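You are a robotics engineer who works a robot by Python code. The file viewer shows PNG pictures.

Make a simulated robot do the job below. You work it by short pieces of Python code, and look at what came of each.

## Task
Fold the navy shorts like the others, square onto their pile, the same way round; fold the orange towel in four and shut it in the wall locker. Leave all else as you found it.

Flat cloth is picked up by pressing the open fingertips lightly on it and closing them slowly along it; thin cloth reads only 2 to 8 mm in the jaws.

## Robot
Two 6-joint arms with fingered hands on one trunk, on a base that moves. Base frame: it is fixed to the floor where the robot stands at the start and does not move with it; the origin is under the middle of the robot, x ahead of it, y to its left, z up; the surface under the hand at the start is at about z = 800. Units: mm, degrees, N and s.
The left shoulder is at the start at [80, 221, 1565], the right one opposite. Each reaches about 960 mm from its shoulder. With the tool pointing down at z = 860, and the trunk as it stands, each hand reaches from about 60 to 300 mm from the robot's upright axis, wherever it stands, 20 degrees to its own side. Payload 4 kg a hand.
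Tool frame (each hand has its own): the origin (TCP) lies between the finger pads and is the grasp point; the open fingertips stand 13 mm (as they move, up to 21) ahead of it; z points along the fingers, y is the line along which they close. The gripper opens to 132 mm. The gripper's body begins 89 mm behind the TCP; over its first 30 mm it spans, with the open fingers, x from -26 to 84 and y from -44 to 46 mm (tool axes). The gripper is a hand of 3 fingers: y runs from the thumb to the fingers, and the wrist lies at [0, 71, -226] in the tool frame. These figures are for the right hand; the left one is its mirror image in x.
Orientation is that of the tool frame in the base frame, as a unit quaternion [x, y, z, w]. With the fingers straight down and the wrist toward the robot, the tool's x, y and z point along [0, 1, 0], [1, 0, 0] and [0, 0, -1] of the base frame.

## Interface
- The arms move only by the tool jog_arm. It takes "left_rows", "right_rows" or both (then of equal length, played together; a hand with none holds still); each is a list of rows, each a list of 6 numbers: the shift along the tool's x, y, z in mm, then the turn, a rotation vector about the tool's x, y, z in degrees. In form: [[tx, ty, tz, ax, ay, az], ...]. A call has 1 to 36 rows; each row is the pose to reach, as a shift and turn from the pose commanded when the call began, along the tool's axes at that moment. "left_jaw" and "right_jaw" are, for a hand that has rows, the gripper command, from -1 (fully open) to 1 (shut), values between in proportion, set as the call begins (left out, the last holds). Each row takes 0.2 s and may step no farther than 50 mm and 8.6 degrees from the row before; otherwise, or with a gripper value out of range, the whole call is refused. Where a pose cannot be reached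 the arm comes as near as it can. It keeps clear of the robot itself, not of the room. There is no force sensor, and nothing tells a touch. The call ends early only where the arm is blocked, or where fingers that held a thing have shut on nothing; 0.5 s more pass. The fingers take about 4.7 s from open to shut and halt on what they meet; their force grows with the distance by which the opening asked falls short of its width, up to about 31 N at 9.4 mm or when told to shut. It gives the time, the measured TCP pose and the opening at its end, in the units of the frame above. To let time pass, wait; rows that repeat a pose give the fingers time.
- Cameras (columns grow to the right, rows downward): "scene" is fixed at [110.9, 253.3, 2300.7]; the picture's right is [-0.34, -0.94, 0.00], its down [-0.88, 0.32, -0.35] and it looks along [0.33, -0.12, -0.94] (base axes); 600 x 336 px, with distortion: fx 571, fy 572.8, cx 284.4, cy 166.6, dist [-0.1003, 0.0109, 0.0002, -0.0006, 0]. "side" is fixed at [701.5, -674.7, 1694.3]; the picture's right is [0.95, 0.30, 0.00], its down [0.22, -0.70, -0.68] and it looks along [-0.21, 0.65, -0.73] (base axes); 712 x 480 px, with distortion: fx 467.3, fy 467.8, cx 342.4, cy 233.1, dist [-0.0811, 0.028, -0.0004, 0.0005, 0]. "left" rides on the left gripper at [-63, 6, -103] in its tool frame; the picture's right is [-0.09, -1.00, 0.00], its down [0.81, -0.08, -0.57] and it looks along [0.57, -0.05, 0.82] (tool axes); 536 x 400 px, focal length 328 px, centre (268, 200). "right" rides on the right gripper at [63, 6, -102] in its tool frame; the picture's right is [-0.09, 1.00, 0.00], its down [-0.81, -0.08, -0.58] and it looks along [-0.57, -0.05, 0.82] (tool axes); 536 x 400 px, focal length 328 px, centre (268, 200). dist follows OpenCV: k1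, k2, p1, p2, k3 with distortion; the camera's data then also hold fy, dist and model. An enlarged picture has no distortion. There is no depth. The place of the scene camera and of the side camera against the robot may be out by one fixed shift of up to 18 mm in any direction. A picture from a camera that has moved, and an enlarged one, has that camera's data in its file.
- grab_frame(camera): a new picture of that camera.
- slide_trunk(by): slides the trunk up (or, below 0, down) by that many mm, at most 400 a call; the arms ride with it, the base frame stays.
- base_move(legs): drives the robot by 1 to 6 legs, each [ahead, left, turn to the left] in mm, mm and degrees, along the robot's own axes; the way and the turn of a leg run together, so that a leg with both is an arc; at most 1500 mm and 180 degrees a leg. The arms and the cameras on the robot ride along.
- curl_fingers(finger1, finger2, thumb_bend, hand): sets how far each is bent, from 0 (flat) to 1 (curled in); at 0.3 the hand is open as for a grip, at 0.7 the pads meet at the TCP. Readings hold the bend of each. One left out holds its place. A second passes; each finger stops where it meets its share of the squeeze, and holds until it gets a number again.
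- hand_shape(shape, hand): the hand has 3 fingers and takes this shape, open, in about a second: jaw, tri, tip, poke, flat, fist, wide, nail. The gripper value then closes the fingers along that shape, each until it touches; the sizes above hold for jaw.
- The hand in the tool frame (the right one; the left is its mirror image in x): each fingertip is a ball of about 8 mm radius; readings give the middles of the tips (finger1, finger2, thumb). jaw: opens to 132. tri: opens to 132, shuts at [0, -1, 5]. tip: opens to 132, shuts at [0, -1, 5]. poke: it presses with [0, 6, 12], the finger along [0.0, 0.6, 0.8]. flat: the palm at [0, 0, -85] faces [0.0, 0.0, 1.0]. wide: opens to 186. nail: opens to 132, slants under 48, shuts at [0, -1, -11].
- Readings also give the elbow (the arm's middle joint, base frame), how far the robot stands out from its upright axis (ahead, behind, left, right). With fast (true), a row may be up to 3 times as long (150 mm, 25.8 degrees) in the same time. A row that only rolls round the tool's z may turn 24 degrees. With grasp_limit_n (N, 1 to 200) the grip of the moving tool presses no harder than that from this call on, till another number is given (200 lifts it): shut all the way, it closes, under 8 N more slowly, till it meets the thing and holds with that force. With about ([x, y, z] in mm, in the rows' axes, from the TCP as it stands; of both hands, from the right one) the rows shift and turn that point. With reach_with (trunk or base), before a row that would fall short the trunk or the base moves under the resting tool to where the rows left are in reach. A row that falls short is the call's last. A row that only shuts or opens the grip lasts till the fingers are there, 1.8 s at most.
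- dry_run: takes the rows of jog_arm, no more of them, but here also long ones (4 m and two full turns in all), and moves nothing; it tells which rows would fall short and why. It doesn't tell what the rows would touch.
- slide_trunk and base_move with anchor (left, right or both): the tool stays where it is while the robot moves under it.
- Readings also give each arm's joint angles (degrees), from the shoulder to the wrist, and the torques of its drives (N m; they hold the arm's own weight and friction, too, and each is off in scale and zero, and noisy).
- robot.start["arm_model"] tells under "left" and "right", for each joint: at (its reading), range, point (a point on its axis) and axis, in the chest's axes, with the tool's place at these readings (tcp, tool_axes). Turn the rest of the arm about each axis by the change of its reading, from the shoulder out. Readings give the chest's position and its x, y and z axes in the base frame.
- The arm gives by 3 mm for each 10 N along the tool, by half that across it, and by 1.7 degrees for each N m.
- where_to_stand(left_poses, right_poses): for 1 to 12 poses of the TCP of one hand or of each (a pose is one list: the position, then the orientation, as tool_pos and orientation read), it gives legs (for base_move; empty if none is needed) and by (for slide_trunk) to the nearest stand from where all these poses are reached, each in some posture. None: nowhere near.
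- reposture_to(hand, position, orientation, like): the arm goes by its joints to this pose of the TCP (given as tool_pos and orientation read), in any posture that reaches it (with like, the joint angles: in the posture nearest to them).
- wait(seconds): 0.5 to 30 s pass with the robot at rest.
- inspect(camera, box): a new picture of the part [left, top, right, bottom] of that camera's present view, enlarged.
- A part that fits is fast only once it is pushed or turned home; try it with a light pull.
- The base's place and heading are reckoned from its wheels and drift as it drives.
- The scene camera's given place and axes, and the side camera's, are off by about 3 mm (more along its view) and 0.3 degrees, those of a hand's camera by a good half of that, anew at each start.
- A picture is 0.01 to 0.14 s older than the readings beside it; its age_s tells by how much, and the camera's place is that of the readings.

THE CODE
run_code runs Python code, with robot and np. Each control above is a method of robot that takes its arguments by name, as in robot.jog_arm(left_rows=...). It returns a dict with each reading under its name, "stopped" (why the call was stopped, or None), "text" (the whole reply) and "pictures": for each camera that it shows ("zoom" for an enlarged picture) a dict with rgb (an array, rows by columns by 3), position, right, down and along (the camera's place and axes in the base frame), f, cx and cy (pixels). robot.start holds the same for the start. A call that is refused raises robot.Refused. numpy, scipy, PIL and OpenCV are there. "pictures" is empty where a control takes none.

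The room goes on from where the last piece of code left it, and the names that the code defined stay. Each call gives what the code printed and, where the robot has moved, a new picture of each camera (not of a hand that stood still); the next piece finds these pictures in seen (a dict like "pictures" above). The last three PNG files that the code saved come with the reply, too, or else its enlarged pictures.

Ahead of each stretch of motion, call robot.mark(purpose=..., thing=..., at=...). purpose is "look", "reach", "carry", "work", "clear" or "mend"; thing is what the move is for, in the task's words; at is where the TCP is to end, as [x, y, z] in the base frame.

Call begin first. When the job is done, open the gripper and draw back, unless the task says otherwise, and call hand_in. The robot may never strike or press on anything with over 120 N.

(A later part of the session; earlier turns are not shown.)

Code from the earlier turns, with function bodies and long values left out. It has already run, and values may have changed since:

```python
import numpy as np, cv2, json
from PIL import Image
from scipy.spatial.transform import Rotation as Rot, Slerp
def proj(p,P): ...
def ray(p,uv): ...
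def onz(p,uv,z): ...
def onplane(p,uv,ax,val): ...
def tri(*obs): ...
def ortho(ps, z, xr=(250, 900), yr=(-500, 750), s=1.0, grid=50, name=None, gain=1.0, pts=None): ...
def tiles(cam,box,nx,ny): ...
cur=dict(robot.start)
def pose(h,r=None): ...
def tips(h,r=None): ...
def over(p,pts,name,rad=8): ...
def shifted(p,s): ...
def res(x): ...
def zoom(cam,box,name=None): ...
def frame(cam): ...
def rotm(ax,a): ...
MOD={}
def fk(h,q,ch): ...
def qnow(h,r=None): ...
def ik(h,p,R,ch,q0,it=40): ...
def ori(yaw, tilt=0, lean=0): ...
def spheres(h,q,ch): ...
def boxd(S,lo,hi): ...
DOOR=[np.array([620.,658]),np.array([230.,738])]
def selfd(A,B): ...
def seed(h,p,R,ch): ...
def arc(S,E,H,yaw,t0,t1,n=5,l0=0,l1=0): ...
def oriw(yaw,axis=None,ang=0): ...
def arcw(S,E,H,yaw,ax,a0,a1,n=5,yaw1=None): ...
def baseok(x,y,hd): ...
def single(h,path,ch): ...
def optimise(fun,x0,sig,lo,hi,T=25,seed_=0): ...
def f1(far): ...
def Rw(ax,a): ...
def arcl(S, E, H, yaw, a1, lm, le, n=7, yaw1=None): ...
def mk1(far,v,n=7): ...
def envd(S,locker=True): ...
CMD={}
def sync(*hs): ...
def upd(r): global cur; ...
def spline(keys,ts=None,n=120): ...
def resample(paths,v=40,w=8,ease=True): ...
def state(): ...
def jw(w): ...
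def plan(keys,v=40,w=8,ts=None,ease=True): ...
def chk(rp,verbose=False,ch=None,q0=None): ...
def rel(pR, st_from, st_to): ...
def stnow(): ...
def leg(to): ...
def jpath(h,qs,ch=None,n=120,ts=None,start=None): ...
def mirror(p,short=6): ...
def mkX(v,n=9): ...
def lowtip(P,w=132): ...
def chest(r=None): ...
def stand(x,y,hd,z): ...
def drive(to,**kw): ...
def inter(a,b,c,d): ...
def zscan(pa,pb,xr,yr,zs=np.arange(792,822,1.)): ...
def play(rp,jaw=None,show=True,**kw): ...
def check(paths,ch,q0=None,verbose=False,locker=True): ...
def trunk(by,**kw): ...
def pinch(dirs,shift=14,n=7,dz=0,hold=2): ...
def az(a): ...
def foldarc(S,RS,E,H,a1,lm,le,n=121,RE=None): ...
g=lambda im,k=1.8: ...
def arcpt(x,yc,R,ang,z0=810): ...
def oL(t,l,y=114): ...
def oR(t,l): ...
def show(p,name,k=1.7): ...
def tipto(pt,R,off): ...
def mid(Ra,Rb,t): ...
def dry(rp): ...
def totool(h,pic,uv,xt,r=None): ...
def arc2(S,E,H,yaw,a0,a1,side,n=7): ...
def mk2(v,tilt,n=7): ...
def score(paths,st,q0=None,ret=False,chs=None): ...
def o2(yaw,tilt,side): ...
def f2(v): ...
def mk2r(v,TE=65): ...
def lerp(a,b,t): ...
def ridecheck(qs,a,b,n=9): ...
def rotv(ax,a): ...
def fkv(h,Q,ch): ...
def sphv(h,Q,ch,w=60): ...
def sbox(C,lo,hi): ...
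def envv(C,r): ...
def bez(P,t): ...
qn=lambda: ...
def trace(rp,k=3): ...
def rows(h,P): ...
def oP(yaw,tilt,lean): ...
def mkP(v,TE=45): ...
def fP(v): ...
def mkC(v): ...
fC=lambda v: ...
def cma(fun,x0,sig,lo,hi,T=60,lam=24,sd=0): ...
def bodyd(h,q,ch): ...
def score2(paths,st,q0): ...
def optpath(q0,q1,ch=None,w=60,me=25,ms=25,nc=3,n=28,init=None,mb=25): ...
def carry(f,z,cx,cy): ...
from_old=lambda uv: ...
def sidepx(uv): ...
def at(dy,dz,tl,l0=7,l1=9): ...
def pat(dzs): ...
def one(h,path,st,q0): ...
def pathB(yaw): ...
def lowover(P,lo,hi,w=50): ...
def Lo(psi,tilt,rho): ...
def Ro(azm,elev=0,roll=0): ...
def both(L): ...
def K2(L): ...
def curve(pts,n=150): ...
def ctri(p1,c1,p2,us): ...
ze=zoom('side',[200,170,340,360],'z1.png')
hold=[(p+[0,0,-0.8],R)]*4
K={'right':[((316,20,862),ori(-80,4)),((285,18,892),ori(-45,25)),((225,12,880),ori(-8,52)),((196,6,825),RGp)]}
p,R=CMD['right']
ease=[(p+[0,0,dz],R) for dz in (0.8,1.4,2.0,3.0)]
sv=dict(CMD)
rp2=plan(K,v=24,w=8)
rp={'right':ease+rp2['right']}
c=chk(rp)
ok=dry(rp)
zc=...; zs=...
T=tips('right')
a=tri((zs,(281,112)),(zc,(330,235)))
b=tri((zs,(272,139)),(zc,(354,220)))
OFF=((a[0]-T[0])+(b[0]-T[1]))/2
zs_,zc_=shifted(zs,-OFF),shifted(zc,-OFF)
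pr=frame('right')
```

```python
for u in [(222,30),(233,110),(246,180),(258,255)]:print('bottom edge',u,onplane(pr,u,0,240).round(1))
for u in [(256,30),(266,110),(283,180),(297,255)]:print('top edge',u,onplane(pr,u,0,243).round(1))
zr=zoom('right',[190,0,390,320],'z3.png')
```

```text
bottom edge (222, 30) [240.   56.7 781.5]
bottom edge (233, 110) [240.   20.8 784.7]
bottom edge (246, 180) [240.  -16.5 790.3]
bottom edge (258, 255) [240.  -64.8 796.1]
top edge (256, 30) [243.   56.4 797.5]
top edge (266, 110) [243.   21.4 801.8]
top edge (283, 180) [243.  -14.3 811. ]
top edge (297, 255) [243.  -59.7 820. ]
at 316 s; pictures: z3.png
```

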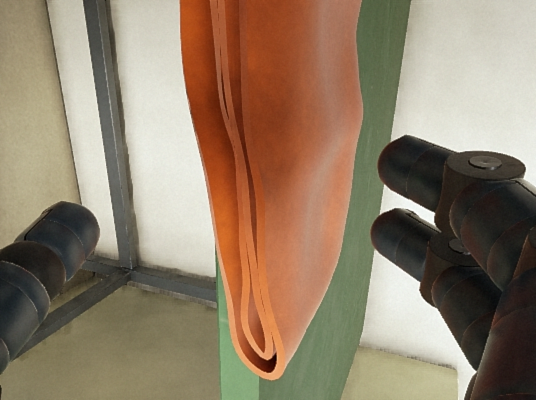

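```python
R80=ori(10,80)
rp=plan({'right':[((224,11,815),ori(10,76)),((259,16,815),R80)]},v=14,w=6)
c=chk(rp);ok=dry(rp)
if c and c['err']<1 and ok:
    robot.mark(purpose='reach',thing='orange towel',at=[259,16,815])
    r=play(rp);print(tips('right').round(1))
    zs=zoom('side',[190,195,340,310],'z1.png')
```

```text
rows 7 {'err': 0.1, 'jm': 28, 'elbow': 69, 'sd': 269, 'ed': (94, 'table')}
dry ok
left [ 297.3  489.4 1000.4] err [-0.7 -0.3  0.5] 0.0 w 35.8 q [ 22. -22. 119.  -2. -83.   8.] tipz [1010.2 1009.9  969.1] tq [0.18 1.9  6.86 0.05 0.7  0.03]
right [258.8  15.8 814.9] err [-0.2 -0.2 -0.1] 0.1 w 82.4 q [-43. -20.  69. -58. -24.  82.] tipz [854. 855. 756.] tq [ 1.06  1.59  3.84 -0.33  0.21 -0.28]
[[269.8  29.2 862. ]
 [273.8   6.5 863. ]
 [253.3  14.9 764. ]]
at 318 s; pictures: scene, right, side, z1.png
```

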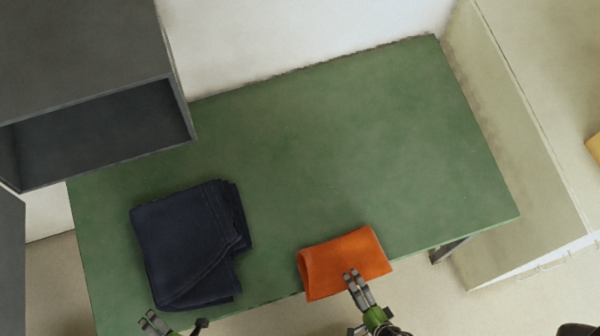

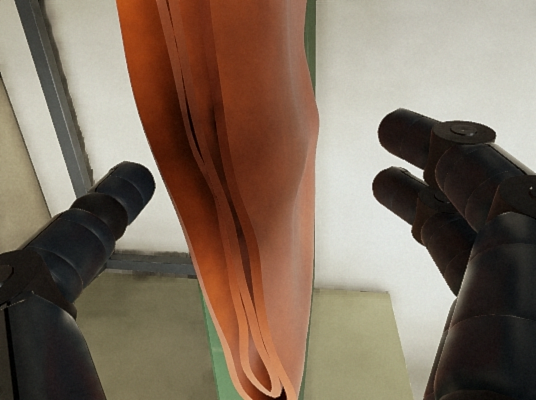

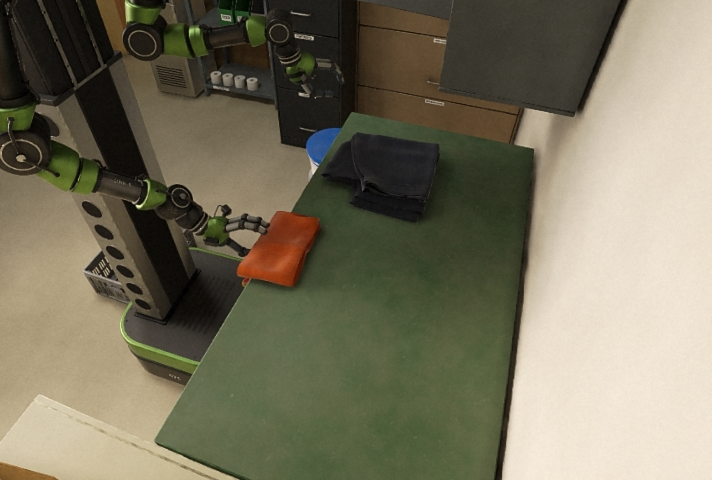

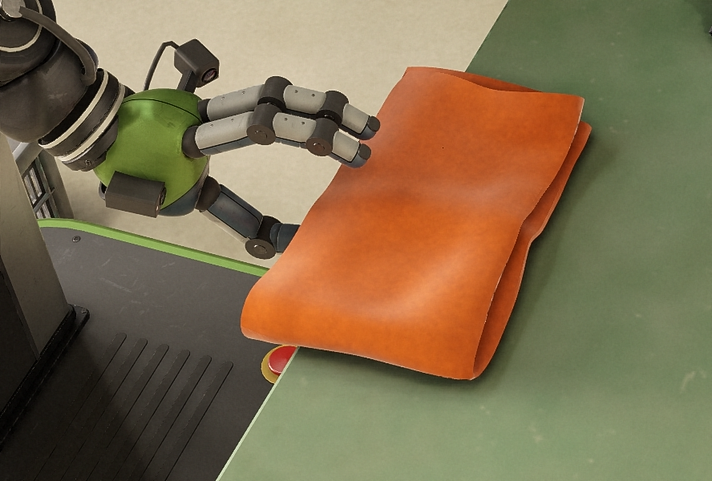

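```python
X=[260.5,262,262,262,262,262,262,263,264.5,266,267.5,268,268,268,268];Zz=[816,818,821,824,827,830,833,835,836,836,836,836,836,836,836]
rp={'right':[(np.array([x,16.,z]),R80) for x,z in zip(X,Zz)]}
if dry(rp):
    robot.mark(purpose='reach',thing='orange towel',at=[268,16,836])
    r=play(rp,jaw={'right':1});print(cur['right_fingertips'])
    zs=zoom('side',[190,195,340,310],'z1.png');zr=zoom('right',[170,40,390,320],'z3.png')
```

```text
dry ok
left [ 297.2  489.3 1000.4] err [-0.8 -0.4  0.5] 0.0 w 35.8 q [ 22. -22. 119.  -2. -83.   8.] tipz [1010.2 1009.9  969.1] tq [0.27 1.9  7.54 0.12 0.6  0.08]
right [267.2  15.7 836.2] err [-0.8 -0.3  0.2] 0.2 w 3.8 q [-40. -22.  75. -50. -25.  71.] tipz [835.9 839.  809.8] tq [ 0.95  0.82  4.7  -0.37  0.35 -0.18]
[[11.9, 9.1, 6.7], [-11.8, 12.0, 5.9], [0.4, -17.6, 6.0]]
at 322 s; pictures: scene, right, side, z1.png, z3.png
```

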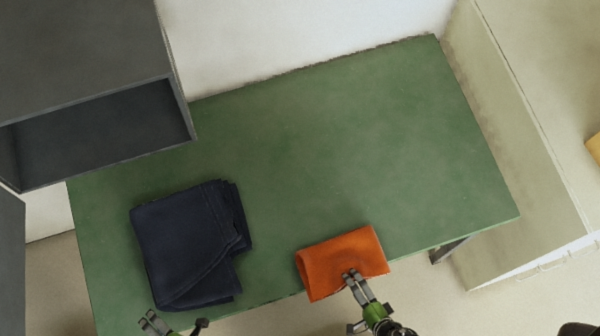

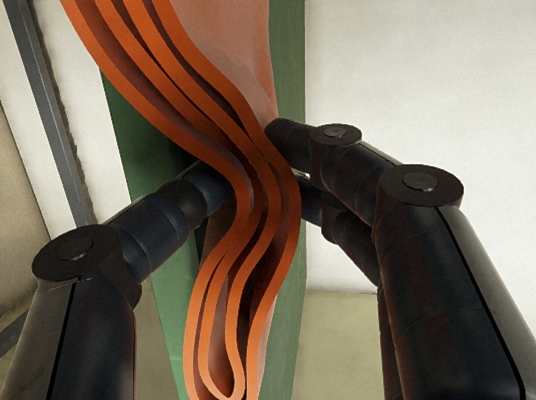

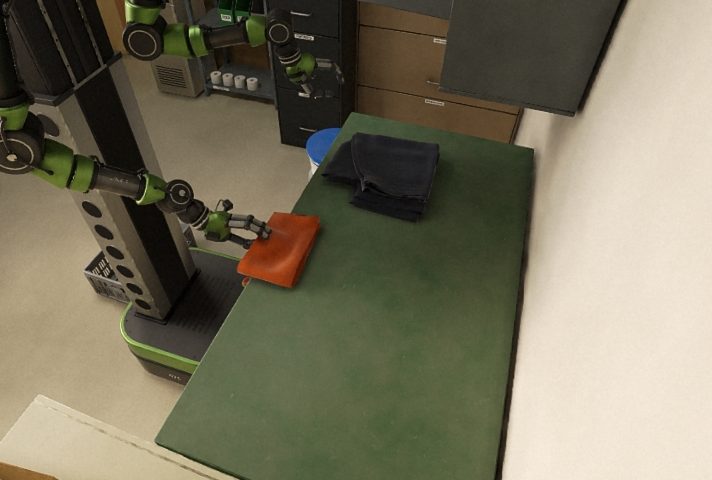

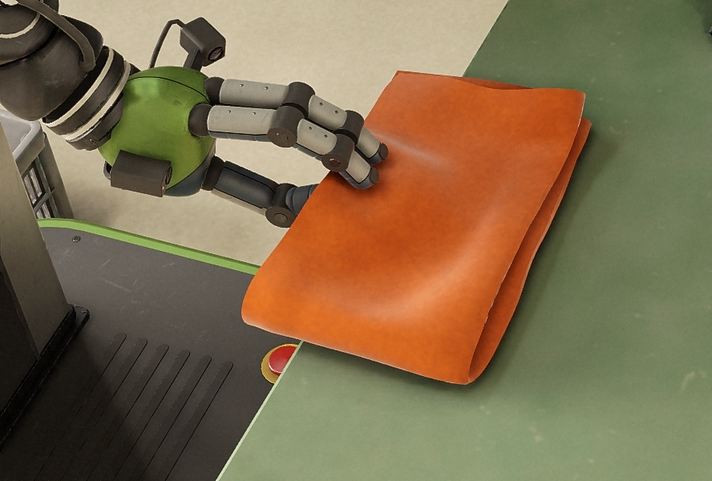

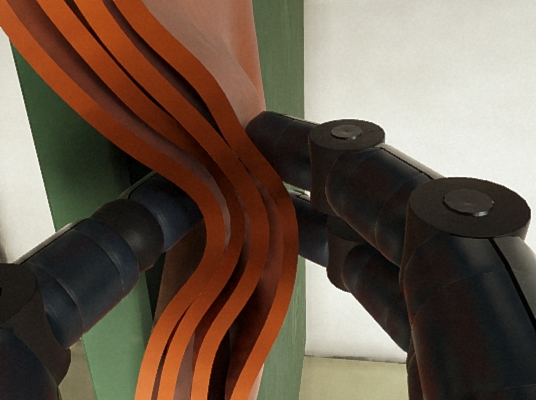

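```python
z1=zoom('scene',[0,50,220,200],'z1.png');z2=zoom('scene',[0,150,130,336],'z2.png');z3=zoom('side',[280,0,620,130],'z3.png')
for n in ('z1.png','z2.png','z3.png'):
    im=np.array(Image.open(n).convert('RGB'));Image.fromarray((255*(im/255.)**0.6).astype(np.uint8)).save(n)
print(DOOR)
```

```text
[array([620., 658.]), array([230., 738.])]
at 322 s; pictures: z1.png, z2.png, z3.png
```

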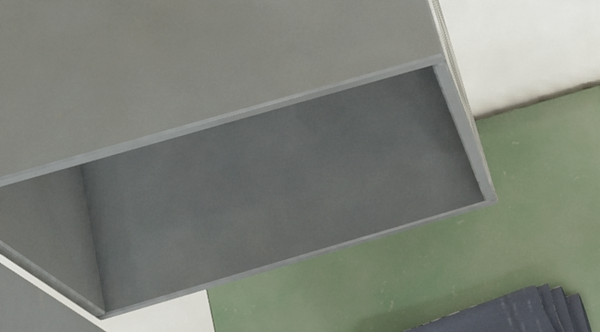

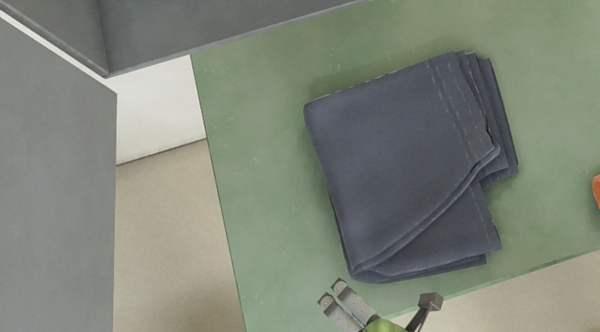

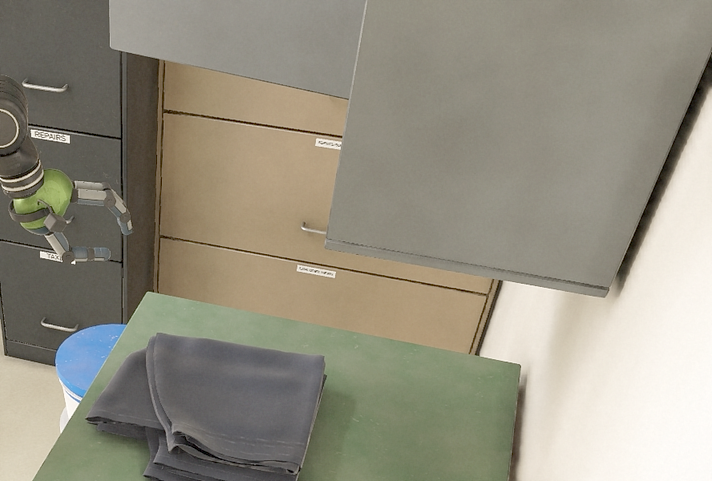

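```python
print('front bottom right',tri((z1,(496,202)),(z3,(326,248))))
fb=tri((z1,(496,202)),(z3,(326,248)))[0]
print('back bottom right',onz(z3,(607,296),fb[2]).round(),'bottom board top',onplane(z3,(327,241),1,fb[1]).round(1))
print('top right',onplane(z1,(444,56),0,fb[0]).round(1),'inner top right',onplane(z1,(433,67),0,fb[0]).round(1))
zf=fb[2]+12
for n,u in [('floor right front',(486,200)),('floor left front',(104,313)),('floor left mid',(82,167)),('floor right mid',(440,90))]:print(n,onz(z1,u,zf).round(1))
print('door free bottom',[onz(z3,(111,47),z).round() for z in (fb[2]-4,fb[2],fb[2]+4)],'door bottom edge',onz(z3,(345,97),fb[2]).round())
print('door bottom scene',[onz(z2,u,fb[2]).round() for u in [(117,93),(115,200),(113,325)]])
```

```text
front bottom right (array([ 617.6,  268.2, 1163.7]), [0.0, 0.0])
back bottom right [ 905.  262. 1164.] bottom board top [ 617.4  268.2 1172. ]
top right [ 617.6  266.8 1454.7] inner top right [ 617.6  277.8 1443.9]
floor right front [ 617.5  276.7 1175.7]
floor left front [ 627.6  655.1 1175.7]
floor left mid [ 788.1  648.  1175.7]
floor right mid [ 751.2  286.5 1175.7]
door free bottom [array([ 210.,  755., 1160.]), array([ 214.,  745., 1164.]), array([ 218.,  734., 1168.])] door bottom edge [ 576.  670. 1164.]
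door bottom scene [array([ 605.,  653., 1164.]), array([ 477.,  679., 1164.]), array([ 340.,  707., 1164.])]
at 322 s; pictures: none, as the robot has not moved
```

```python
ps=frame('side')
print('cabinet feet',[onz(ps,u,0).round() for u in [(281,146),(310,150),(208,96),(275,103),(165,97),(200,99)]],'crate',[onz(ps,u,0).round() for u in [(97,297),(148,313),(190,262)]])
H=np.array([612.,655.]);DL=400.
DOOR[0]=H.copy();DOOR[1]=H+DL*az(168.5)[:2]
def Ho(a,e,rho):
    # hand pointing to azimuth a, elevation e; rho: roll about its own axis from "fingers up"
    return ori(a,90+e)*Rot.from_euler('z',rho,degrees=True)
def doorpt(th,r,z,off): return np.r_[H+r*az(th)[:2]+off*az(th-90)[:2],z]
def doord(S,th):
    a=H;b=H+DL*az(th)[:2];t=np.clip((S[:,:2]-a)@(b-a)/(DL*DL),0,1);d=np.linalg.norm(S[:,:2]-(a+t[:,None]*(b-a)),axis=1)
    dz=np.maximum(np.maximum(1155-S[:,2],S[:,2]-1455),0);return (np.hypot(d,dz)-S[:,3]-14).min()
THS=np.linspace(168.5,268.6,12)
def evald(st,a0,a1,e,r0,r1,z,verbose=False):
    c_=stand(*st);q=None;JM=999;DD=999;BD=999;tot=0;EL=999;Q=[]
    for i,th in enumerate(THS):
        t=i/(len(THS)-1);R=Ho(a0+(a1-a0)*t,e,r0+(r1-r0)*t);p=doorpt(th,350,z,15+9)-R.apply([0,0,5])
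        if q is None:
            best=min((ik('left',p,R,c_,s) for s in ([70,-10,120,-60,-80,0],[70,-10,120,-100,-70,60],[70,-10,120,-30,-90,-60])),key=lambda x:x[1]);qq,er=best
        else: qq,er=ik('left',p,R,c_,q);tot+=np.abs(qq-q).sum()
        if er>2:return None
        q=qq;Q.append(q);m=MOD['left']['rng'];JM=min(JM,(q-m[:,0]).min(),(m[:,1]-q).min());S=spheres('left',q,c_);DD=min(DD,doord(S[:-1],th));BD=min(BD,bodyd('left',q,c_))
        if verbose:print(round(th),p.round(),q.round(),round(doord(S[:-1],th)),round(bodyd('left',q,c_)))
    return dict(jm=round(JM),dd=round(DD),bd=round(BD),tot=round(tot),q0=Q[0].round().tolist(),j2=round(min(x[1] for x in Q)))
res=[]
for st in [(-100,370,0,1545),(-130,370,0,1545),(-180,370,0,1545)]:
  for a0 in (-35,-50):
    for e in (0,-15):
      for r0,r1 in [(0,0),(45,0),(70,20),(90,45),(-45,0)]:
        for z in (1215,1290):
            o=evald(st,a0,-8,e,r0,r1,z)
            if o and o['jm']>4 and o['dd']>15:res.append((st[0],a0,e,r0,r1,z,o))
for r_ in sorted(res,key=lambda x:(-x[0],x[-1]['tot']))[:40]:print(r_)
```

```text
cabinet feet [array([-356., 1401.,    0.]), array([-175., 1416.,    0.]), array([-1071.,  1786.,     0.]), array([-585., 1837.,    0.]), array([-1359.,  1689.,     0.]), array([-1106.,  1735.,     0.])] crate [array([-718.,  121.,    0.]), array([-446.,  121.,    0.]), array([-416.,  432.,    0.])]
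(-100, -35, 0, 90, 45, 1215, {'jm': 5, 'dd': 36, 'bd': -70, 'tot': 749, 'q0': [75.0, -21.0, 123.0, 86.0, -71.0, -167.0], 'j2': -52})
(-100, -50, 0, 90, 45, 1215, {'jm': 6, 'dd': 50, 'bd': -60, 'tot': 764, 'q0': [73.0, -11.0, 115.0, 88.0, -83.0, -166.0], 'j2': -50})
(-130, -50, 0, 70, 20, 1215, {'jm': 5, 'dd': 50, 'bd': -69, 'tot': 641, 'q0': [67.0, -8.0, 117.0, 74.0, -84.0, -144.0], 'j2': -43})
(-180, -35, 0, 0, 0, 1215, {'jm': 6, 'dd': 36, 'bd': -19, 'tot': 465, 'q0': [58.0, -2.0, 119.0, 54.0, -109.0, -71.0], 'j2': -30})
(-180, -50, 0, 45, 0, 1215, {'jm': 8, 'dd': 48, 'bd': -19, 'tot': 517, 'q0': [59.0, -1.0, 114.0, 61.0, -90.0, -117.0], 'j2': -30})
(-180, -35, 0, 70, 20, 1215, {'jm': 8, 'dd': 36, 'bd': -46, 'tot': 587, 'q0': [59.0, -14.0, 122.0, 65.0, -63.0, -136.0], 'j2': -37})
(-180, -50, 0, 70, 20, 1215, {'jm': 9, 'dd': 50, 'bd': -42, 'tot': 596, 'q0': [60.0, -5.0, 113.0, 72.0, -77.0, -142.0], 'j2': -34})
(-180, -35, 0, 90, 45, 1215, {'jm': 9, 'dd': 36, 'bd': -56, 'tot': 678, 'q0': [59.0, -16.0, 119.0, 80.0, -55.0, -163.0], 'j2': -39})
at 322 s; pictures: none, as the robot has not moved
```

```python
z1=zoom('side',[70,200,260,390],'z1.png')
b=cur['robot x, y, heading'];print(b,cur['stands out'])
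pts=[np.array([b[0]+dx,b[1]+dy,0])+OFF*[1,1,0] for dx,dy in [(-290,-250),(-290,0),(-290,250),(-250,-250),(0,-250),(250,-250)]]
over(z1,pts,'z1.png',4)
Image.fromarray(ze['rgb']).save('z2.png')
for u in [(53,358),(0,345),(130,262)]:print('old view',u,onz(ze,u,0).round())
```

```text
[-129.5, 104.7, 0.2] [460.0, 290.0, 410.0, 370.0]
[-413.  -147.4    0. ] [238.3 425. ]
[-413.   102.6    0. ] [328.6 295.9]
[-413.   352.6    0. ] [405.2 186.4]
[-373.  -147.4    0. ] [259.9 432.2]
[-123.  -147.4    0. ] [399.4 478.7]
[ 127.  -147.4    0. ] [547.5 528.1]
old view (53, 358) [-438.  133.    0.]
old view (0, 345) [-540.  129.    0.]
old view (130, 262) [-423.  356.    0.]
at 322 s; pictures: z1.png, z2.png
```

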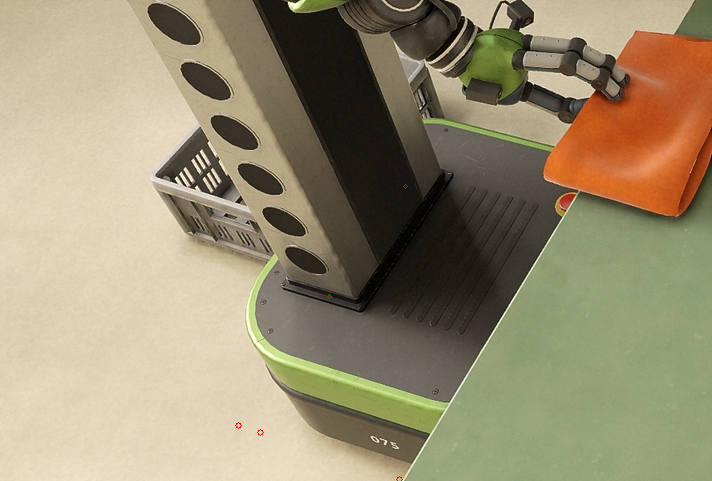

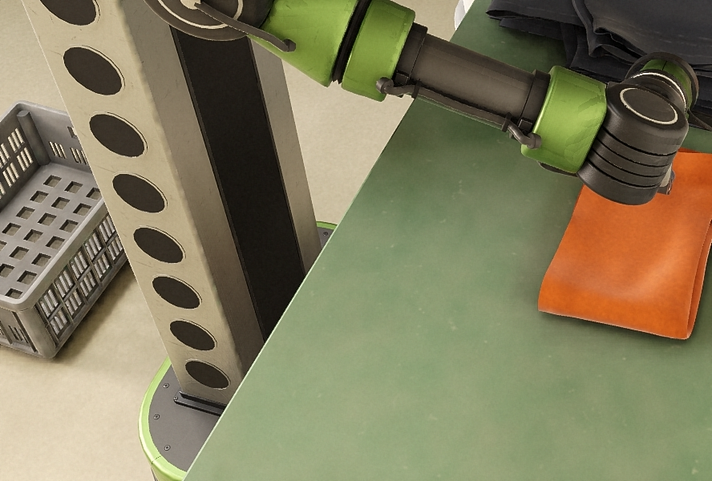

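```python
print('crate left-bottom now',onz(z1,(190,237),0).round(),'rim corner now',onz(z1,(152,179),200).round())
old=pLAside if 'pLAside' in dir() else None
st0=robot.start['pictures']['side'];print({k:type(v) for k,v in st0.items()})
a=st0['rgb'][200:330,70:210];b_=frame('side')['rgb'][200:330,70:210]
Image.fromarray(cv2.resize(np.hstack([a,b_]),None,fx=4,fy=4,interpolation=cv2.INTER_CUBIC)).save('cmp.png')
res=[]
for st in [(-90,360,0,1545),(-90,300,0,1545),(-90,200,0,1545),(-90,360,0,1587)]:
  for a0 in (-35,-50):
    for e in (0,20,40):
      for r0,r1 in [(0,0),(30,0),(60,20),(-30,0)]:
        for z in (1190,):
            o=evald(st,a0,-8,e,r0,r1,z)
            if o and o['jm']>4 and o['dd']>15:res.append((st,a0,e,r0,r1,z,o))
for r_ in sorted(res,key=lambda x:(-x[0][1],-x[-1]['bd']))[:60]:print(r_)
```

```text
crate left-bottom now [-721.  134.    0.] rim corner now [-690.  118.  200.]
{'position': <class 'numpy.ndarray'>, 'right': <class 'numpy.ndarray'>, 'down': <class 'numpy.ndarray'>, 'along': <class 'numpy.ndarray'>, 'f': <class 'float'>, 'cx': <class 'float'>, 'cy': <class 'float'>, 'fy': <class 'float'>, 'dist': <class 'numpy.ndarray'>, 'model': <class 'str'>, 'age_s': <class 'float'>, 'rgb': <class 'numpy.ndarray'>}
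((-90, 360, 0, 1587), -35, 0, 30, 0, 1190, {'jm': 11, 'dd': 36, 'bd': -55, 'tot': 585, 'q0': [75.0, -15.0, 117.0, 56.0, -95.0, -115.0], 'j2': -49})
((-90, 360, 0, 1587), -35, 0, 60, 20, 1190, {'jm': 13, 'dd': 36, 'bd': -69, 'tot': 695, 'q0': [77.0, -19.0, 116.0, 69.0, -79.0, -144.0], 'j2': -52})
((-90, 360, 0, 1545), -35, 0, 60, 20, 1190, {'jm': 6, 'dd': 36, 'bd': -70, 'tot': 681, 'q0': [77.0, -18.0, 123.0, 68.0, -82.0, -138.0], 'j2': -53})
((-90, 360, 0, 1545), -35, 20, 30, 0, 1190, {'jm': 17, 'dd': 28, 'bd': -70, 'tot': 674, 'q0': [76.0, -14.0, 111.0, 75.0, -93.0, -114.0], 'j2': -49})
((-90, 360, 0, 1545), -50, 0, 60, 20, 1190, {'jm': 7, 'dd': 50, 'bd': -70, 'tot': 659, 'q0': [74.0, -9.0, 115.0, 71.0, -94.0, -140.0], 'j2': -49})
((-90, 360, 0, 1545), -50, 20, 30, 0, 1190, {'jm': 10, 'dd': 38, 'bd': -70, 'tot': 657, 'q0': [73.0, -5.0, 102.0, 76.0, -105.0, -116.0], 'j2': -44})
((-90, 360, 0, 1545), -50, 20, 60, 20, 1190, {'jm': 20, 'dd': 43, 'bd': -70, 'tot': 482, 'q0': [74.0, -9.0, 102.0, 88.0, -90.0, -142.0], 'j2': -46})
((-90, 360, 0, 1587), -35, 20, 0, 0, 1190, {'jm': 6, 'dd': 30, 'bd': -70, 'tot': 662, 'q0': [75.0, -9.0, 100.0, 69.0, -109.0, -96.0], 'j2': -44})
((-90, 360, 0, 1587), -35, 20, 30, 0, 1190, {'jm': 19, 'dd': 28, 'bd': -70, 'tot': 717, 'q0': [76.0, -14.0, 103.0, 75.0, -92.0, -121.0], 'j2': -47})
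((-90, 360, 0, 1587), -50, 0, 60, 20, 1190, {'jm': 14, 'dd': 50, 'bd': -70, 'tot': 672, 'q0': [74.0, -9.0, 108.0, 71.0, -91.0, -147.0], 'j2': -48})
((-90, 360, 0, 1587), -50, 20, 30, 0, 1190, {'jm': 12, 'dd': 38, 'bd': -70, 'tot': 686, 'q0': [73.0, -5.0, 95.0, 74.0, -103.0, -123.0], 'j2': -43})
((-90, 300, 0, 1545), -50, 0, 60, 20, 1190, {'jm': 7, 'dd': 50, 'bd': -53, 'tot': 623, 'q0': [77.0, 0.0, 106.0, 72.0, -96.0, -141.0], 'j2': -46})
((-90, 300, 0, 1545), -50, 20, 60, 20, 1190, {'jm': 21, 'dd': 43, 'bd': -57, 'tot': 718, 'q0': [77.0, -0.0, 93.0, 88.0, -93.0, -142.0], 'j2': -44})
((-90, 300, 0, 1545), -35, 0, 60, 20, 1190, {'jm': 6, 'dd': 36, 'bd': -70, 'tot': 629, 'q0': [80.0, -9.0, 115.0, 69.0, -85.0, -137.0], 'j2': -49})
((-90, 300, 0, 1545), -35, 20, 60, 20, 1190, {'jm': 19, 'dd': 30, 'bd': -70, 'tot': 489, 'q0': [79.0, -10.0, 102.0, 87.0, -80.0, -142.0], 'j2': -47})
((-90, 200, 0, 1545), -35, 0, 60, 20, 1190, {'jm': 8, 'dd': 36, 'bd': -50, 'tot': 551, 'q0': [82.0, 6.0, 99.0, 70.0, -87.0, -139.0], 'j2': -40})
((-90, 200, 0, 1545), -50, 20, 30, 0, 1190, {'jm': 7, 'dd': 38, 'bd': -50, 'tot': 549, 'q0': [78.0, 19.0, 72.0, 74.0, -108.0, -123.0], 'j2': -33})
((-90, 200, 0, 1545), -35, 20, 60, 20, 1190, {'jm': 22, 'dd': 30, 'bd': -54, 'tot': 635, 'q0': [82.0, 6.0, 86.0, 88.0, -83.0, -143.0], 'j2': -40})
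((-90, 200, 0, 1545), -50, 0, 60, 20, 1190, {'jm': 10, 'dd': 50, 'bd': -67, 'tot': 572, 'q0': [79.0, 15.0, 87.0, 72.0, -97.0, -146.0], 'j2': -37})
((-90, 200, 0, 1545), -50, 20, 60, 20, 1190, {'jm': 20, 'dd': 43, 'bd': -70, 'tot': 646, 'q0': [79.0, 15.0, 73.0, 88.0, -95.0, -146.0], 'j2': -37})
at 322 s; pictures: cmp.png
```

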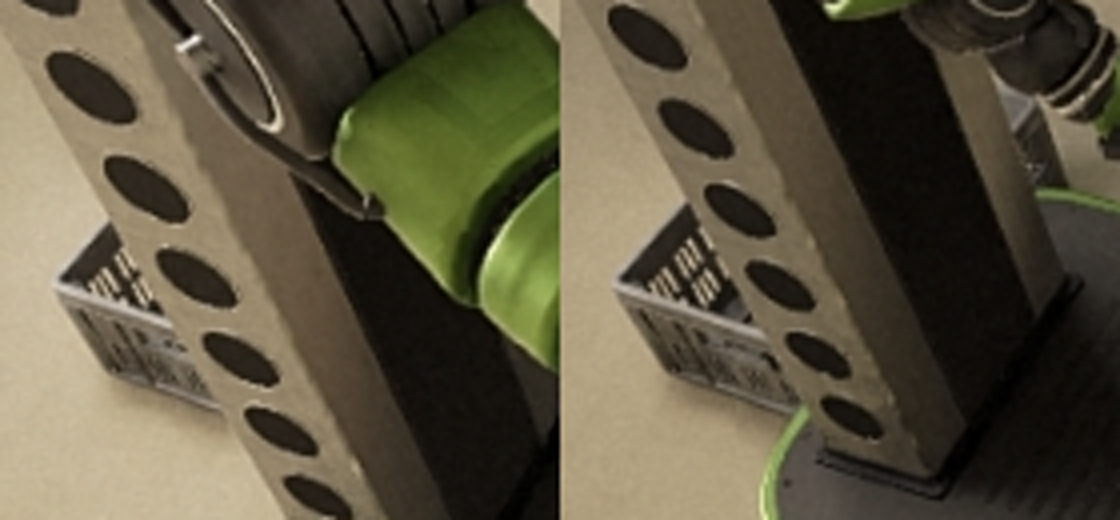

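```python
ST3=[-85,360,0,stnow()[3]];c3=stand(*ST3)
for P,R in [((150,812,1200),Ho(-48,15,50)),((150,812,1200),Ho(-45,20,45)),((150,812,1200),Ho(-50,10,60)),((272,775,1200),Ho(-48,15,50)),((272,748,1200),Ho(-48,15,50))]:
    q,er=ik('left',np.array(P,float),R,c3,[75,0,100,75,-90,-130]);S=spheres('left',q,c3);print(P,q.round(),round(er),round(doord(S,168.5)),round(bodyd('left',q,c3)),S[12,:3].round())
LR=(np.array([150.,812,1200]),Ho(-48,15,50));LRpre=rel(LR,stnow(),ST3);print(LRpre[0])
L0=CMD['left']
RC=(np.array([475.,440,1300]),ori(10,88));RCpre=rel(RC,stnow(),ST3);print(RCpre[0])
K={'left':[((275,520,1050),mid(L0[1],LRpre[1],.25)),((205,550,1130),mid(L0[1],LRpre[1],.6)),LRpre],
   'right':[((285,20,905),ori(10,76)),((345,75,1090),ori(10,78)),RCpre]}
rp=plan(K,v=32,w=7)
c=chk(rp,True);ok=dry(rp)
print([round(bodyd('left',Q['left'],chest())) for Q in c['Q']])
```

```text
(150, 812, 1200) [  96.   -1.  101.   82. -115. -134.] 2 107 134 [ -44.  946. 1185.]
(150, 812, 1200) [  97.   -3.  100.   83. -115. -129.] 1 105 129 [ -47.  939. 1170.]
(150, 812, 1200) [  96.   -1.  102.   83. -113. -142.] 0 107 135 [ -44.  948. 1196.]
(272, 775, 1200) [  76.   -6.  106.   79.  -96. -130.] 0 28 117 [  78.  909. 1185.]
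(272, 748, 1200) [  75.  -10.  109.   79.  -95. -130.] 0 2 98 [  78.  882. 1185.]
[ 103.92079386  557.51754934 1200.        ]
[ 430.21733618  186.65427741 1300.        ]
0 l [ 297.  494. 1005.] [ 24. -23. 120.  -2. -80.   4.] 0.0 228 door | 0 r [268.  16. 839.] [-40. -22.  76. -47. -26.  68.] 0.0 93 table | self 296
1 l [ 293.  502. 1016.] [ 28. -25. 121.   1. -74.  -6.] 0.0 217 door | 1 r [271.  17. 852.] [-39. -24.  81. -39. -28.  59.] 0.0 98 table | self 284
2 l [ 286.  510. 1030.] [ 35. -27. 122.   5. -69. -18.] 0.1 206 door | 2 r [276.  18. 872.] [-38. -25.  87. -32. -32.  51.] 0.0 107 table | self 266
3 l [ 279.  517. 1044.] [ 42. -29. 123.  11. -65. -32.] 0.1 194 door | 3 r [282.  19. 895.] [-37. -26.  92. -27. -36.  44.] 0.0 119 table | self 243
4 l [ 270.  524. 1058.] [ 50. -29. 123.  19. -64. -46.] 0.1 183 door | 4 r [289.  22. 919.] [-36. -27.  98. -23. -40.  40.] 0.0 134 table | self 219
5 l [ 260.  530. 1072.] [ 57. -29. 123.  28. -65. -61.] 0.0 172 door | 5 r [297.  28. 948.] [-36. -27. 103. -21. -45.  37.] 0.0 154 table | self 192
6 l [ 249.  536. 1084.] [ 64. -28. 123.  35. -67. -73.] 0.0 163 door | 6 r [307.  36. 976.] [-36. -27. 108. -20. -50.  35.] 0.0 176 table | self 168
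7 l [ 239.  540. 1096.] [ 70. -27. 122.  41. -71. -83.] 0.0 155 door | 7 r [ 316.   45. 1005.] [-37. -26. 112. -19. -54.  34.] 0.0 198 table | self 150
8 l [ 228.  544. 1108.] [ 75. -25. 121.  46. -75. -91.] 0.0 148 door | 8 r [ 325.   55. 1033.] [-37. -25. 116. -18. -59.  32.] 0.0 222 table | self 139
9 l [ 217.  548. 1119.] [ 80. -23. 119.  51. -80. -98.] 0.0 142 door | 9 r [ 335.   64. 1061.] [-38. -23. 119. -18. -63.  32.] 0.0 246 table | self 134
10 l [ 206.  550. 1129.] [  84.  -21.  118.   55.  -84. -105.] 0.0 138 door | 10 r [ 344.   74. 1088.] [-38. -21. 121. -18. -67.  31.] 0.0 270 table | self 137
11 l [ 194.  552. 1140.] [  87.  -19.  116.   60.  -89. -110.] 0.0 136 door | 11 r [ 354.   85. 1116.] [-39. -19. 124. -19. -71.  30.] 0.0 293 table | self 144
12 l [ 182.  553. 1149.] [  89.  -16.  114.   63.  -93. -115.] 0.0 135 door | 12 r [ 365.   97. 1142.] [-40. -16. 125. -20. -74.  29.] 0.0 314 locker | self 156
13 l [ 170.  554. 1158.] [  91.  -14.  112.   67.  -97. -119.] 0.0 135 door | 13 r [ 375.  110. 1169.] [-41. -12. 126. -20. -77.  29.] 0.0 299 locker | self 169
14 l [ 157.  555. 1167.] [  93.  -12.  110.   70. -101. -123.] 0.0 137 door | 14 r [ 385.  124. 1195.] [-42.  -9. 127. -21. -80.  28.] 0.0 284 locker | self 184
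15 l [ 145.  556. 1175.] [  94.   -9.  108.   73. -105. -126.] 0.0 139 door | 15 r [ 396.  138. 1220.] [-43.  -5. 127. -22. -83.  28.] 0.0 268 locker | self 193
16 l [ 132.  557. 1183.] [  95.   -7.  106.   76. -108. -129.] 0.0 143 door | 16 r [ 407.  153. 1245.] [-43.  -1. 126. -23. -85.  27.] 0.0 252 locker | self 197
17 l [ 119.  557. 1191.] [  95.   -5.  104.   78. -111. -131.] 0.0 147 door | 17 r [ 417.  168. 1270.] [-44.   3. 126. -24. -88.  26.] 0.0 236 locker | self 198
18 l [ 108.  558. 1197.] [  96.   -3.  102.   81. -114. -133.] 0.0 151 door | 18 r [ 426.  181. 1291.] [-45.   6. 125. -25. -89.  25.] 0.0 223 locker | self 198
19 l [ 104.  558. 1200.] [  96.   -2.  102.   81. -115. -134.] 0.8 153 door | 19 r [ 430.  187. 1300.] [-45.   8. 124. -25. -90.  25.] 0.1 218 locker | self 198
rows 20 {'err': 0.8, 'jm': 0, 'elbow': 76, 'sd': 134, 'ed': (93, 'table')}
left hand would fall short: row 2, 3, 4, 5, 6, 7, 8, 9, 10, 11, 12, 13, 14, 15, 16, 17, 18, 19, 20 (row 2: the arm would meet the robot's body; short by 4.0 mm and 2.0 degrees; another posture of the arm reaches the last pose; with reach_with the robot looks for a place from which the rows are in reach)
left fingertips at the last pose, as now bent (base frame): [[86.0, 536.0, 1209.0], [94.0, 550.0, 1226.0], [124.0, 564.0, 1185.0]]
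right fingertips at the last pose, as now bent (base frame): [[434.0, 200.0, 1308.0], [437.0, 176.0, 1312.0], [434.0, 188.0, 1282.0]]
[15, -3, -19, -25, -16, 1, 18, 35, 49, 61, 70, 79, 86, 93, 100, 107, 114, 121, 128, 130]
at 322 s; pictures: scene, side
```

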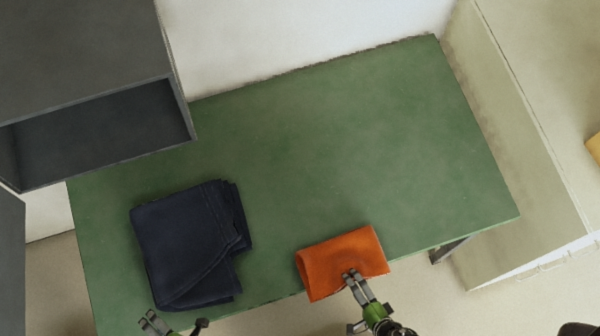

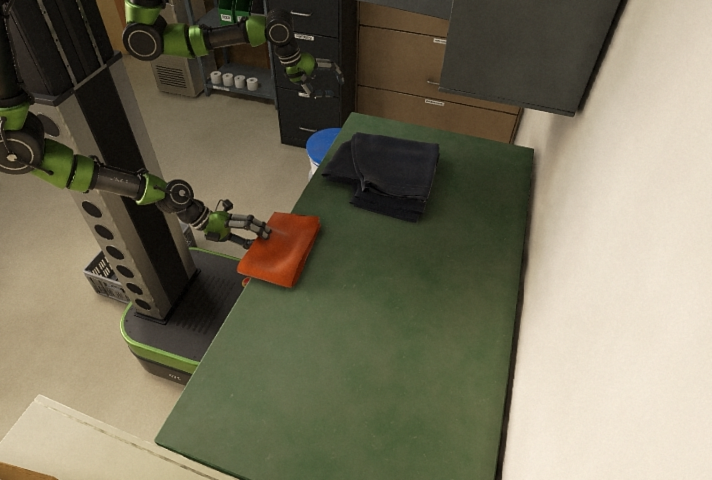

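```python
LR=(np.array([158.,815,1195]),Ho(-38,15,50));LRpre=rel(LR,stnow(),ST3);print(LRpre[0])
K={'left':[((325,550,1030),mid(L0[1],LRpre[1],.2)),((255,600,1110),mid(L0[1],LRpre[1],.58)),LRpre],
   'right':[((285,20,905),ori(10,76)),((345,75,1090),ori(10,78)),RCpre]}
rp=plan(K,v=30,w=7)
c=chk(rp);ok=dry(rp)
print([round(bodyd('left',Q['left'],chest())) for Q in c['Q']],c['Q'][-1]['left'].round())
ridecheck(c['Q'][-1],stnow(),ST3)
if c and c['err']<1 and c['ed'][0]>25 and c['sd']>40 and ok:
    robot.mark(purpose='carry',thing='orange towel',at=[float(v) for v in RCpre[0].round()])
    r=play(rp)
    zs=zoom('side',[180,0,480,200],'z1.png');zc=zoom('scene',[200,150,420,320],'z2.png')
```

```text
[ 111.91027317  560.54545628 1195.        ]
rows 20 {'err': 0.1, 'jm': 7, 'elbow': 77, 'sd': 167, 'ed': (86, 'door')}
dry ok
[26, 31, 30, 29, 29, 32, 39, 47, 55, 64, 72, 80, 87, 93, 98, 103, 107, 111, 113, 114] [  99.   -7.  106.   80. -108. -134.]
[(158, 'door', 350), (133, 'door', 323), (111, 'door', 296), (92, 'door', 271), (79, 'door', 246), (72, 'door', 222), (75, 'door', 200), (85, 'door', 179), (101, 'door', 161)]
left [ 111.6  559.2 1195.8] err [-0.3 -1.3  0.8] 0.2 w 35.8 q [  99.   -8.  106.   81. -108. -134.] tipz [1196.1 1213.9 1172.8] tq [0.2  6.47 6.94 1.14 0.34 0.11]
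right [ 429.2  186.6 1300.2] err [-1.  -0.1  0.2] 0.3 w 4.7 q [-45.   8. 125. -25. -90.  25.] tipz [1298.7 1299.4 1278.5] tq [ 1.05 11.76  6.24 -0.4   0.87 -0.31]
at 327 s; pictures: scene, right, left, side, z1.png, z2.png
```

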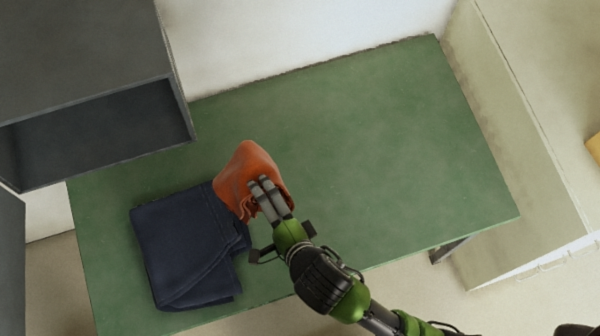

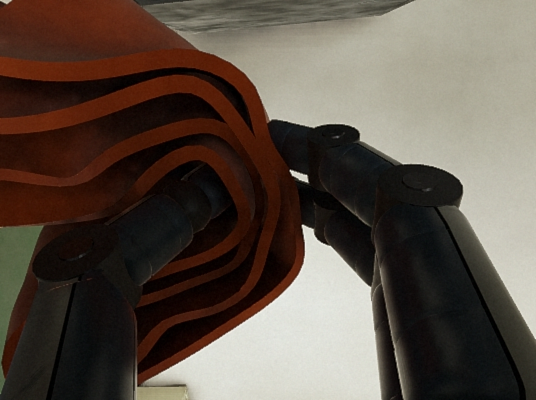

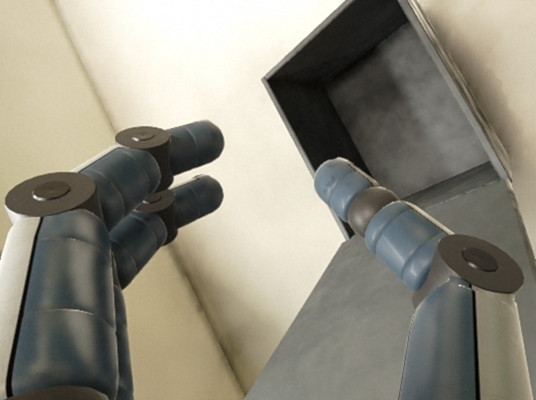

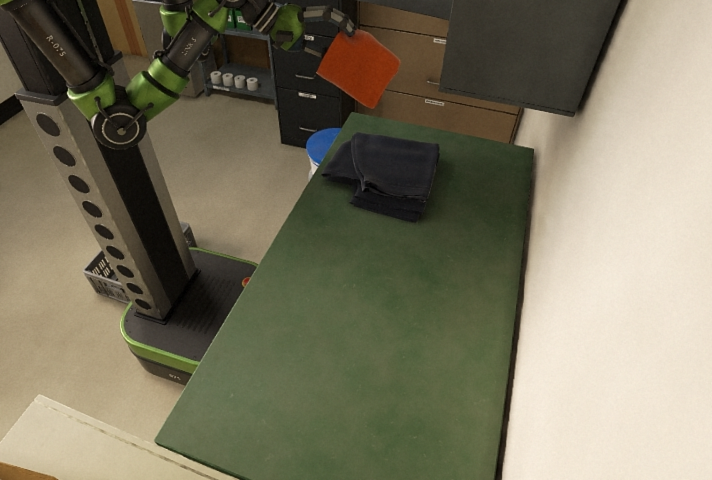

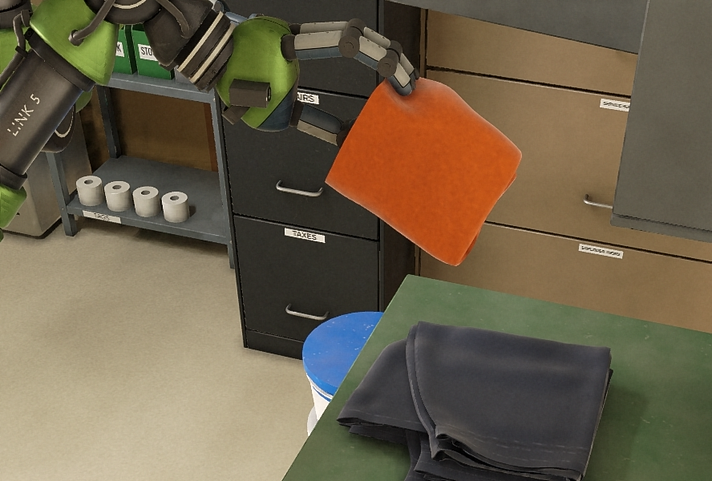

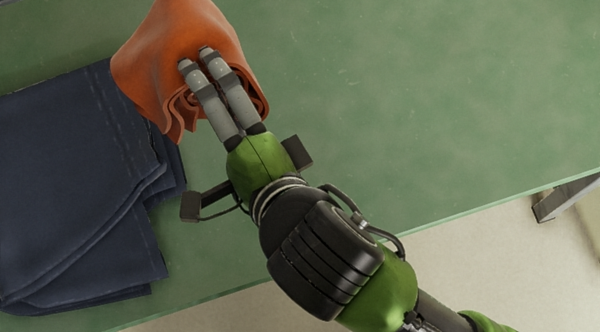

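```python
zs=zoom('side',[290,10,430,120],'z1.png');zc=zoom('scene',[190,130,320,235],'z2.png')
```

```text
at 327 s; pictures: z1.png, z2.png
```

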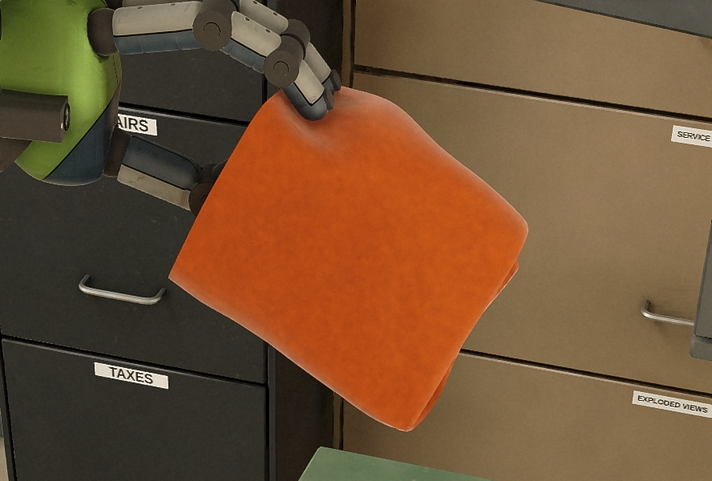

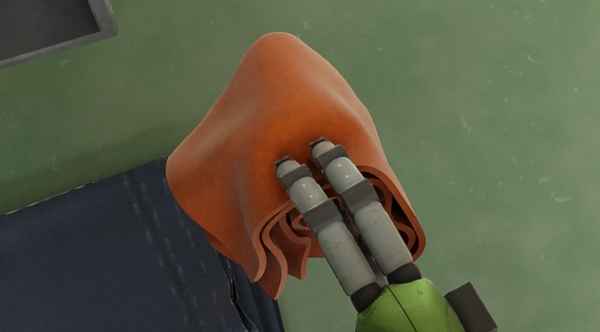

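```python
zs_,zc_=shifted(zs,-OFF),shifted(zc,-OFF);P=pose('right')[0];Rz=Rw('z',-10)
for n,a,b in [('ridge end',(527,226),(275,33)),('right near',(170,277),(424,252))]:
    t=tri((zs_,a),(zc_,b));print(n,t,Rz.apply(t[0]-P).round())
for y in (130,150,170):print('right far if y=',y,Rz.apply(onplane(zs_,(408,430),1,y)-P).round(),proj(zc_,onplane(zs_,(408,430),1,y)).round())
for z in (1150,1170,1190,1210):print(z,'left far',Rz.apply(onz(zc_,(168,165),z)-P).round(),'left near',[Rz.apply(onz(zc_,u,z)-P).round().tolist() for u in [(255,283),(278,298),(303,278),(322,256)]])
pl=frame('left');zl=zoom('left',[200,0,536,260],'z3.png')
```

```text
ridge end (array([ 533.2,  176. , 1261.1]), [1.8, 1.8]) [101. -28. -39.]
right near (array([ 375.5,  133.5, 1232.8]), [0.7, 0.7]) [-62. -43. -67.]
right far if y= 130 [  55.  -67. -124.] [365. 109.]
right far if y= 150 [  54.  -47. -137.] [340. 131.]
right far if y= 170 [  53.  -26. -150.] [314. 153.]
1150 left far [  94.   63. -150.] left near [[-6.0, 51.0, -150.0], [-23.0, 42.0, -150.0], [-19.0, 22.0, -150.0], [-12.0, 4.0, -150.0]]
1170 left far [  87.   64. -130.] left near [[-12.0, 52.0, -130.0], [-28.0, 44.0, -130.0], [-24.0, 23.0, -130.0], [-17.0, 6.0, -130.0]]
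1190 left far [  80.   65. -110.] left near [[-17.0, 53.0, -110.0], [-33.0, 45.0, -110.0], [-29.0, 25.0, -110.0], [-23.0, 8.0, -110.0]]
1210 left far [ 73.  66. -90.] left near [[-23.0, 54.0, -90.0], [-38.0, 47.0, -90.0], [-35.0, 27.0, -90.0], [-28.0, 10.0, -90.0]]
at 327 s; pictures: z3.png
```

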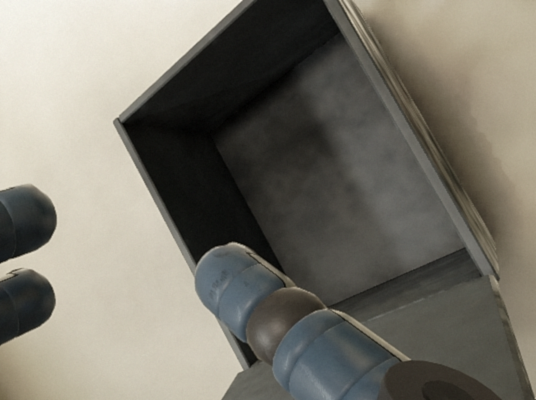

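```python
def Rr(yaw,tilt,rho): return ori(yaw,tilt)*Rot.from_euler('z',-rho,degrees=True)
P=CMD['right'][0]
rp=plan({'right':[(P+[10,0,10],Rr(10,90,55))]},v=20,w=6)
c=chk(rp);ok=dry(rp)
if c and c['err']<1 and c['ed'][0]>25 and c['sd']>40 and ok:
    robot.mark(purpose='carry',thing='orange towel',at=[440,187,1310])
    r=play(rp);robot.wait(seconds=1)
    zs=zoom('side',[285,0,435,125],'z1.png');zc=zoom('scene',[190,120,335,235],'z2.png')
```

```text
rows 11 {'err': 0.2, 'jm': 7, 'elbow': 106, 'sd': 161, 'ed': (155, 'door')}
dry ok
left [ 111.5  559.3 1195.9] err [-0.4 -1.2  0.9] 0.2 w 35.8 q [  99.   -8.  106.   81. -108. -134.] tipz [1196.2 1214.  1172.9] tq [0.05 6.67 6.21 1.11 0.26 0.1 ]
right [ 438.5  186.7 1310. ] err [-1.7  0.  -0. ] 0.1 w 4.9 q [-51.  10. 115. -64. -92. -10.] tipz [1296.1 1316.  1293.9] tq [ 0.44 12.55  5.88 -0.94  0.86 -0.19]
at 331 s; pictures: scene, right, side, z1.png, z2.png
```

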